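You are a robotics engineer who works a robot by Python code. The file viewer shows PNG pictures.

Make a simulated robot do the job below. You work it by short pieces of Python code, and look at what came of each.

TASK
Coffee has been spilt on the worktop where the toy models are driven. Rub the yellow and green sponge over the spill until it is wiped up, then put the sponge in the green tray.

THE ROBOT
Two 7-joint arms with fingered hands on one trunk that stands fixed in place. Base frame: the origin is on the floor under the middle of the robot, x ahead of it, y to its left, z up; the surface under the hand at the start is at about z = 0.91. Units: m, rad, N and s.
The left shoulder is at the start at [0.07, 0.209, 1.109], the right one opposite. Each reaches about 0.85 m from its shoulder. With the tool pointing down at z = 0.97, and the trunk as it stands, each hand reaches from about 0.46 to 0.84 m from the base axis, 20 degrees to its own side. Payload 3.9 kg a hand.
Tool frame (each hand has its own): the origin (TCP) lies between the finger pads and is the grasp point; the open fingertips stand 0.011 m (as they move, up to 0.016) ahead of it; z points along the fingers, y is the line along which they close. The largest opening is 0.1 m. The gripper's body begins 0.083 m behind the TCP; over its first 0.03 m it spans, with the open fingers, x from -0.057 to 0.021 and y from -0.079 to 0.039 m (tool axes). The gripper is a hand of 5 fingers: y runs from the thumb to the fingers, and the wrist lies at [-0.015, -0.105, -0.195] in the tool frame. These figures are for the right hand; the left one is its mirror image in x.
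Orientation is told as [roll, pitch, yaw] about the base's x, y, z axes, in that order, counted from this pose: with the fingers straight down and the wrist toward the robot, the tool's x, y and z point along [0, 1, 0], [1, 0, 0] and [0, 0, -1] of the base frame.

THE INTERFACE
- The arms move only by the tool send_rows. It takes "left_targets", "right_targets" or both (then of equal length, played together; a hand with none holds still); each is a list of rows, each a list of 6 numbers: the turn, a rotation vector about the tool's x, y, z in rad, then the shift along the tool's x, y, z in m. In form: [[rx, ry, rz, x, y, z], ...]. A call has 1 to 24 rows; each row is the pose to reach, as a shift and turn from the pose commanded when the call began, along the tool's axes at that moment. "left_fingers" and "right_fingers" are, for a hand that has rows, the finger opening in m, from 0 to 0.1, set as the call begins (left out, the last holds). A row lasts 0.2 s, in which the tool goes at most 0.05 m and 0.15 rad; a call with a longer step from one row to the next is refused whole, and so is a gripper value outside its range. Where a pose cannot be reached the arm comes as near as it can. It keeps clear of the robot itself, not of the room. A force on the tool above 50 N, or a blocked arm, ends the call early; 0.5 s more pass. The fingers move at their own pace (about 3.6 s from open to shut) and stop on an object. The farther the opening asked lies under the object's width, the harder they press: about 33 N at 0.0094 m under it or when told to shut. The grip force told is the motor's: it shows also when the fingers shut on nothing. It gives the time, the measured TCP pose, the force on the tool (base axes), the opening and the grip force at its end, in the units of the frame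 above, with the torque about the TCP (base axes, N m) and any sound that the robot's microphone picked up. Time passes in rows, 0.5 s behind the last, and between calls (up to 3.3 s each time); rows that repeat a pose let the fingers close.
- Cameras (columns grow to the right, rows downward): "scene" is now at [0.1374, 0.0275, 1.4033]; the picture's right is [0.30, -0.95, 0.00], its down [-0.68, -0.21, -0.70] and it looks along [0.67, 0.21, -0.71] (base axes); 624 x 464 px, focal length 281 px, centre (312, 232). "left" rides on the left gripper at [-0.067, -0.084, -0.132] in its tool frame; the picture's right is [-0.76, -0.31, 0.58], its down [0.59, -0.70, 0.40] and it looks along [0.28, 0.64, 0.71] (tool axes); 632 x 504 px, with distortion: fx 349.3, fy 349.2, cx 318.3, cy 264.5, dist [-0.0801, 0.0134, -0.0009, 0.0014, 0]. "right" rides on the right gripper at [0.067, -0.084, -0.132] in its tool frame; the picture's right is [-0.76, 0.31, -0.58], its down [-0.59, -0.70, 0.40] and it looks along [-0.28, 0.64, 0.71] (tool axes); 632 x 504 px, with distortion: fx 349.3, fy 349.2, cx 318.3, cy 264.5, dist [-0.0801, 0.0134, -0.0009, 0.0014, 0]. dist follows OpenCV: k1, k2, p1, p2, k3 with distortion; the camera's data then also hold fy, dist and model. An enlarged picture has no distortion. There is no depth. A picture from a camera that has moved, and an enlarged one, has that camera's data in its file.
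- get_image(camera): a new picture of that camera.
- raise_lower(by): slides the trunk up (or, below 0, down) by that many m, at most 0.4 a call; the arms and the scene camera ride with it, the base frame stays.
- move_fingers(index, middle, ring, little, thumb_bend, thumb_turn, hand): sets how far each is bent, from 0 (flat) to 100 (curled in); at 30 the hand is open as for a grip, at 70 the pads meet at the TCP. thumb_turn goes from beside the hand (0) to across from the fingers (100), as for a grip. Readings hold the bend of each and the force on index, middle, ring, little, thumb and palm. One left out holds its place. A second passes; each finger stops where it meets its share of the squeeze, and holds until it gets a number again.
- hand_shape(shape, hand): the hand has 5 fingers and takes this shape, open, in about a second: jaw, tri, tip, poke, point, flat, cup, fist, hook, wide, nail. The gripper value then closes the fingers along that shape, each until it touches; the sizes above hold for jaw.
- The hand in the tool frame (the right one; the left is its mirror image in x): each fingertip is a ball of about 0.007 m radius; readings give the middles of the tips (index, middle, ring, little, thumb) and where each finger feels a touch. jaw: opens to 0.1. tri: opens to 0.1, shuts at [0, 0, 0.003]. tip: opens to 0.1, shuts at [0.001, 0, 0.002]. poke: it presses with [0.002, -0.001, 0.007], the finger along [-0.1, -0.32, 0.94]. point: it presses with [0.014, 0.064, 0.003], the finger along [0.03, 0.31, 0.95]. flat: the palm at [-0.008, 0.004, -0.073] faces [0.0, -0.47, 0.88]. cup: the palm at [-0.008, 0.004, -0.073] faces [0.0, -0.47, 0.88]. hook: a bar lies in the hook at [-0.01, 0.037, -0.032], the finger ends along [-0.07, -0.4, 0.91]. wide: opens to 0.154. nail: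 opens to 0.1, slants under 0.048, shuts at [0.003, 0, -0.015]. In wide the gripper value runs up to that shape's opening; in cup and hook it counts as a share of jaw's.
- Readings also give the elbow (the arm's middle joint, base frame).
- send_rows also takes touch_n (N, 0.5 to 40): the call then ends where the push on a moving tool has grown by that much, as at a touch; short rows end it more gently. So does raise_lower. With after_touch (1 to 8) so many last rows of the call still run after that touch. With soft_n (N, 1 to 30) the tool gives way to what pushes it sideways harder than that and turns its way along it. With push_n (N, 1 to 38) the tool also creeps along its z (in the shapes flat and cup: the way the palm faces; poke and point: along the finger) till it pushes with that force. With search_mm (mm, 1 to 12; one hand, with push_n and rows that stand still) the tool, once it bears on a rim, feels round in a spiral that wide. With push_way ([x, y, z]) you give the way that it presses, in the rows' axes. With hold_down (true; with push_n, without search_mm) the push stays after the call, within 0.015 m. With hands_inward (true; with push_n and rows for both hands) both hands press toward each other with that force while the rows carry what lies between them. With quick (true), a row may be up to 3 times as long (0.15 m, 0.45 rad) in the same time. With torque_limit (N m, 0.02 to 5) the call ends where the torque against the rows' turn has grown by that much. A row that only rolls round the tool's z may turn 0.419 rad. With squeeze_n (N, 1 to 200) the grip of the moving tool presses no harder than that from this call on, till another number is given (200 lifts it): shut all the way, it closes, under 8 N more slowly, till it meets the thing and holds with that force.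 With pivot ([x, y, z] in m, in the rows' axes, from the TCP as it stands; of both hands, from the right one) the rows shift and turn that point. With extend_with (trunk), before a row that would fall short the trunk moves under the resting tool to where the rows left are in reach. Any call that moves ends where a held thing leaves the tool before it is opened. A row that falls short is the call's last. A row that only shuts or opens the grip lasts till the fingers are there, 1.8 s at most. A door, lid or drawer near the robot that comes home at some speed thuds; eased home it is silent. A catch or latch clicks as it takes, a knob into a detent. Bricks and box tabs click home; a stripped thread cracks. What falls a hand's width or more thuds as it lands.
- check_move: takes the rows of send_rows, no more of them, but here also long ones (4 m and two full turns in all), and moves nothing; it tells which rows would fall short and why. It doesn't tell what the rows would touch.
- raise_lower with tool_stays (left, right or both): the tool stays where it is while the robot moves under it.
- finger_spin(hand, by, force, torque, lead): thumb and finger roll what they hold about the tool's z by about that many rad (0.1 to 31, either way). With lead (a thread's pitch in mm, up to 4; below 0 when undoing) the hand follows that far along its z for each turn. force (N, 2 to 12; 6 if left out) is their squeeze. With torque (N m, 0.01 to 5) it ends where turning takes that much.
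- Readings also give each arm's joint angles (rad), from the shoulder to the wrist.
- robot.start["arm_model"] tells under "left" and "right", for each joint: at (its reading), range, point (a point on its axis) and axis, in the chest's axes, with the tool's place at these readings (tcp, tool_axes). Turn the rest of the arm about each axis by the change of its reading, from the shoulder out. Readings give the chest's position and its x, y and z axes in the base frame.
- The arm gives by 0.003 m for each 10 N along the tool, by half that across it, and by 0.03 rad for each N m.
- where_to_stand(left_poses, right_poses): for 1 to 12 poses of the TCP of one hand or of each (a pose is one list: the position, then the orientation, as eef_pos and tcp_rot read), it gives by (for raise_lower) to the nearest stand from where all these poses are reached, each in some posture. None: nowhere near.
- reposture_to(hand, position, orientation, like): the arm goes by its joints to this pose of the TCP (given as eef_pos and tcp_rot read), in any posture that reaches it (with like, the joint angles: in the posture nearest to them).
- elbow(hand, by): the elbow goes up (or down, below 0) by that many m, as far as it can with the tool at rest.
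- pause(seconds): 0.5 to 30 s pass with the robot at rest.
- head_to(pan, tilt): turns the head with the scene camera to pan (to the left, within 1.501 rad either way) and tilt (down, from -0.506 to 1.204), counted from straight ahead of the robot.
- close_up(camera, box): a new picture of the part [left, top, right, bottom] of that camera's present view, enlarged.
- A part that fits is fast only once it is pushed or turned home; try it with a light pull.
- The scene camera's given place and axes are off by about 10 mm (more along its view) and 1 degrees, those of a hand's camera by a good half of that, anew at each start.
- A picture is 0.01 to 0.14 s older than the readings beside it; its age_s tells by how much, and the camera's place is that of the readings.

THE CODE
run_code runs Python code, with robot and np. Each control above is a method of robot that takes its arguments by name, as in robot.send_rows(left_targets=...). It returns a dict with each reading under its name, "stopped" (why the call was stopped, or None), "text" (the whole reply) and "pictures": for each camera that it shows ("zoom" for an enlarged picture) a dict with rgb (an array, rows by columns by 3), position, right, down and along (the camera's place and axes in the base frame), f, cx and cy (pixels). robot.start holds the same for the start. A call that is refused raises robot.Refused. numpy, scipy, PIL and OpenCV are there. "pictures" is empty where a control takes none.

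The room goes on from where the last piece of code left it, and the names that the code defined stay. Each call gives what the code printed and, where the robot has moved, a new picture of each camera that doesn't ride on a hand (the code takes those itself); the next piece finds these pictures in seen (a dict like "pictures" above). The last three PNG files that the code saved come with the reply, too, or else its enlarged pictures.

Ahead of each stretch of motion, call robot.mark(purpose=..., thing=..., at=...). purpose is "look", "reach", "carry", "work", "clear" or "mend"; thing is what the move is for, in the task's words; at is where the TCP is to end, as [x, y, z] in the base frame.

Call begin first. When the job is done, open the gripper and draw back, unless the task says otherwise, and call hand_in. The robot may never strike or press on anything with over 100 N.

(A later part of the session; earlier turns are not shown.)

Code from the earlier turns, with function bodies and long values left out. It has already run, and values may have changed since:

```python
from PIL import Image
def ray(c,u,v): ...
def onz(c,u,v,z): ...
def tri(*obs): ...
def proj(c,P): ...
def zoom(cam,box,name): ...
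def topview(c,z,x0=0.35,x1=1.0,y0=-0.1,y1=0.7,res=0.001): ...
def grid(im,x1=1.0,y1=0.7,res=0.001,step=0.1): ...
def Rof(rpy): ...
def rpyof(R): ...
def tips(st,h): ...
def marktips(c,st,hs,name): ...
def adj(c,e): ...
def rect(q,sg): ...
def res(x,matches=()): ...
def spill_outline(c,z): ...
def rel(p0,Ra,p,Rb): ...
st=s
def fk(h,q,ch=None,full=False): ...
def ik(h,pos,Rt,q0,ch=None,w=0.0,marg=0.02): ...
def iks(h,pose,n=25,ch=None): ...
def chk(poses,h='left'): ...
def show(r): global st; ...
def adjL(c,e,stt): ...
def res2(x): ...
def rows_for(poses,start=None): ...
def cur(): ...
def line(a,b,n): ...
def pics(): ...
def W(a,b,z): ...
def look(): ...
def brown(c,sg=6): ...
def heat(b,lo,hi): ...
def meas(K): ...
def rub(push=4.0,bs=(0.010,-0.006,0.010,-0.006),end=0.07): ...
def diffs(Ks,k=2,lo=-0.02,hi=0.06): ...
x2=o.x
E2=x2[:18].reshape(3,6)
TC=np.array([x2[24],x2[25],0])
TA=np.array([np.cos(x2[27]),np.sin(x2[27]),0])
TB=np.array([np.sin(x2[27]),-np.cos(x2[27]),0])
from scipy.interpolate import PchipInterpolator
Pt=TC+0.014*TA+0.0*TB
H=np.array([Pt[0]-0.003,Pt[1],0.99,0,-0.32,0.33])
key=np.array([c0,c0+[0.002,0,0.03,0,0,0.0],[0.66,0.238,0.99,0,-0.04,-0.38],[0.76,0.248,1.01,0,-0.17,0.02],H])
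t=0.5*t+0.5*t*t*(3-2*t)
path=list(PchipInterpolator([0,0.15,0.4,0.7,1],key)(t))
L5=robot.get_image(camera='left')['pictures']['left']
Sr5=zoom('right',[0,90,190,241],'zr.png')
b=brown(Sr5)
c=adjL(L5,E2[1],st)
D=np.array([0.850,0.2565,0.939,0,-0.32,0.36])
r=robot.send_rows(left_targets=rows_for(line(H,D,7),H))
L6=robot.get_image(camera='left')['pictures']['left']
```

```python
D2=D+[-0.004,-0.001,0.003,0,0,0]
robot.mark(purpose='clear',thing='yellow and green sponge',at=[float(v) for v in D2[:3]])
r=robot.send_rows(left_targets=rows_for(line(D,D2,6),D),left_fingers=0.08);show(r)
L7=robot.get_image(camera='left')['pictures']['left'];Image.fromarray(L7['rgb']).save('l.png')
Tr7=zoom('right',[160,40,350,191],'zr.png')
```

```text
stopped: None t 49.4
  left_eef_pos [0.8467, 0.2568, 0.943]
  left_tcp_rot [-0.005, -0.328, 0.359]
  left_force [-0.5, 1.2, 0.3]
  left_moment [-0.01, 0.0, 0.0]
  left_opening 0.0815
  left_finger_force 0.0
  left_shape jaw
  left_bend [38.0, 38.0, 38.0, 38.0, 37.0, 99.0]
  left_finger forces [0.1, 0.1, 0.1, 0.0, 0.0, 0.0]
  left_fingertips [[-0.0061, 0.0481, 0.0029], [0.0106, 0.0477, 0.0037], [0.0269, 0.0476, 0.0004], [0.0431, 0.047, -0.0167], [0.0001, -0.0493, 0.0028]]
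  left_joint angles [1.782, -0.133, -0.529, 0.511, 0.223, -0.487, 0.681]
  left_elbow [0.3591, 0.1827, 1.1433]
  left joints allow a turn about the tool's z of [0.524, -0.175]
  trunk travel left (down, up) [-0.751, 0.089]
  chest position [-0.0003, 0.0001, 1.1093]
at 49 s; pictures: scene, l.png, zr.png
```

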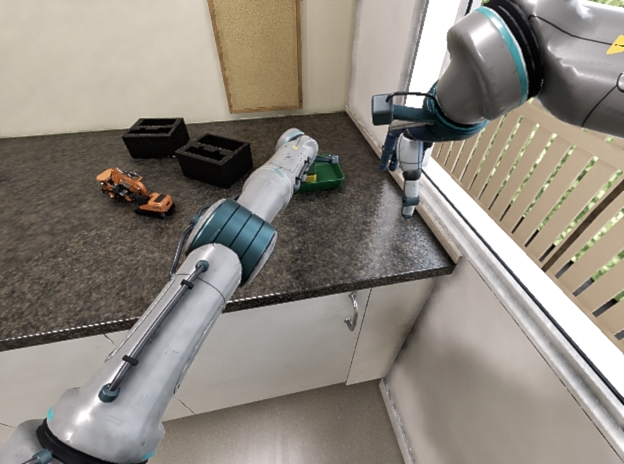

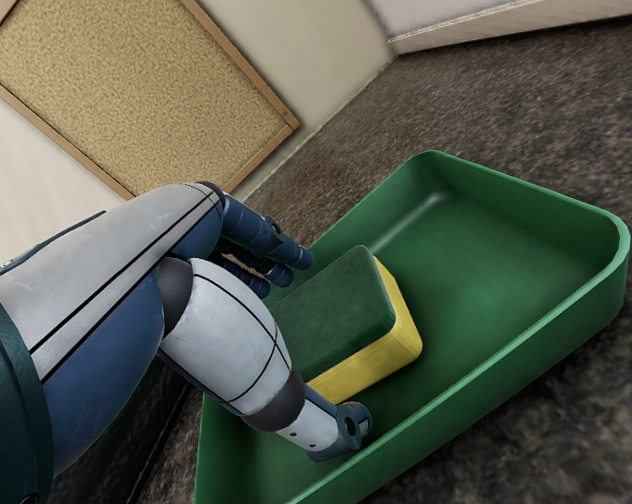

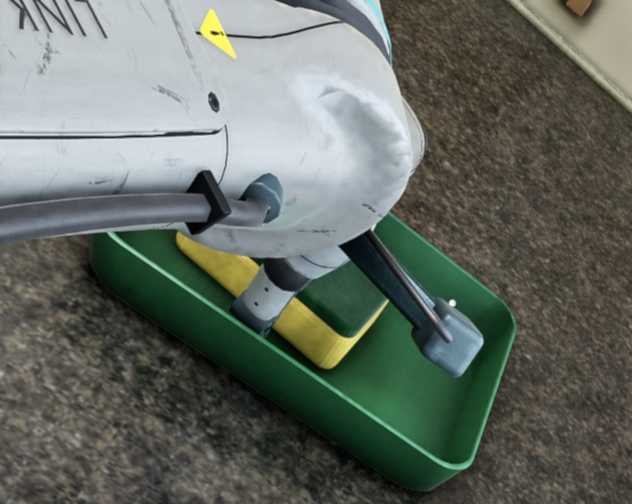

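```python
key=np.array([D2,D2+[0,0,0.025,0,0,0],D2+[-0.004,0,0.055,0,0,0],[0.78,0.28,1.06,0,-0.22,0.3],[0.66,0.33,1.11,0,-0.05,0.2]])
t=np.arange(1,14)/13;t=0.5*t+0.5*t*t*(3-2*t)
path=list(PchipInterpolator([0,0.15,0.32,0.62,1],key)(t));rr=chk(path)
if rr['text'].startswith('every'):
    robot.mark(purpose='clear',thing='green tray',at=[0.66,0.33,1.11])
    r=robot.send_rows(left_targets=rows_for(path,D2));show(r)
    Lf,Rf=pics();zoom('scene',[190,130,380,275],'zs.png')
```

```text
[ 0.66  0.33  1.11  0.   -0.05  0.2 ] every row is in reach
stopped: None t 52.5
  left_eef_pos [0.6594, 0.3307, 1.1089]
  left_tcp_rot [0.0, -0.062, 0.201]
  left_force [0.9, 0.6, 0.3]
  left_moment [-0.02, -0.03, 0.01]
  left_opening 0.0805
  left_finger_force 0.1
  left_shape jaw
  left_bend [38.0, 38.0, 38.0, 38.0, 38.0, 99.0]
  left_finger forces [0.0, 0.0, 0.0, 0.0, 0.0, 0.1]
  left_fingertips [[-0.0061, 0.0481, 0.0029], [0.0106, 0.0477, 0.0037], [0.0269, 0.0476, 0.0004], [0.0431, 0.047, -0.0167], [-0.0002, -0.0485, 0.003]]
  left_joint angles [2.695, 0.075, -0.239, 1.379, 0.283, -0.703, 0.086]
  left_elbow [0.2216, 0.2383, 1.3544]
  left joints allow a turn about the tool's z of [1.222, -0.698]
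  trunk travel left (down, up) [-0.751, 0.089]
  chest position [-0.0006, 0.0001, 1.1089]
at 53 s; pictures: scene, left.png, right.png, zs.png
```

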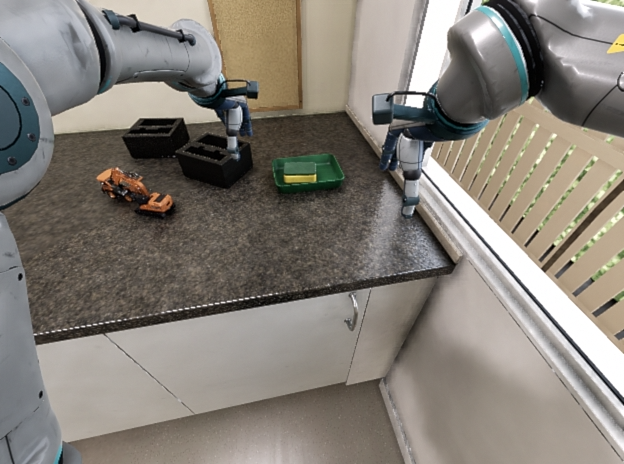

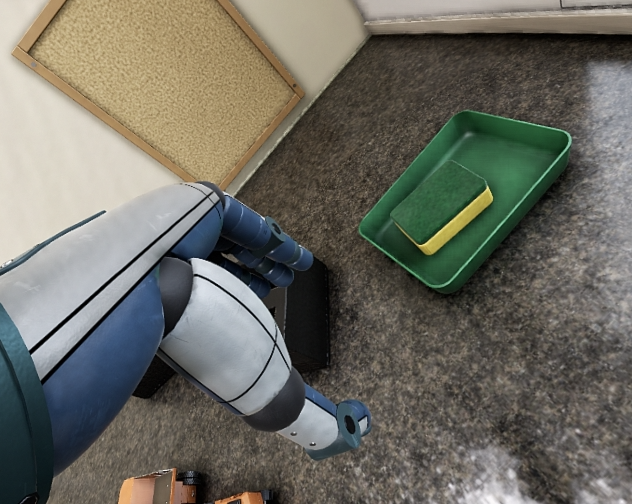

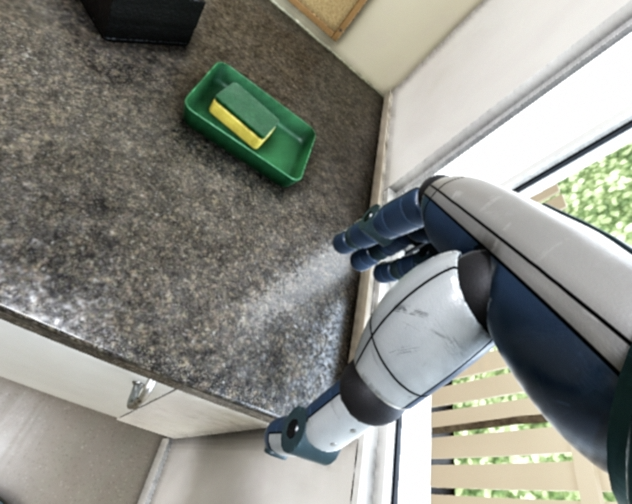

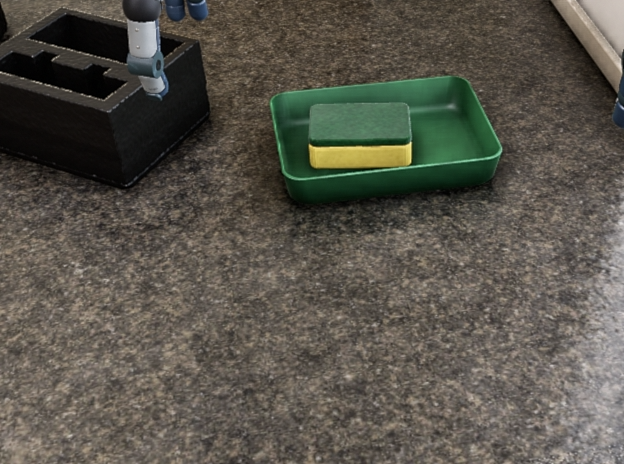

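Request:
hand_in()

```text
Handed in.
```

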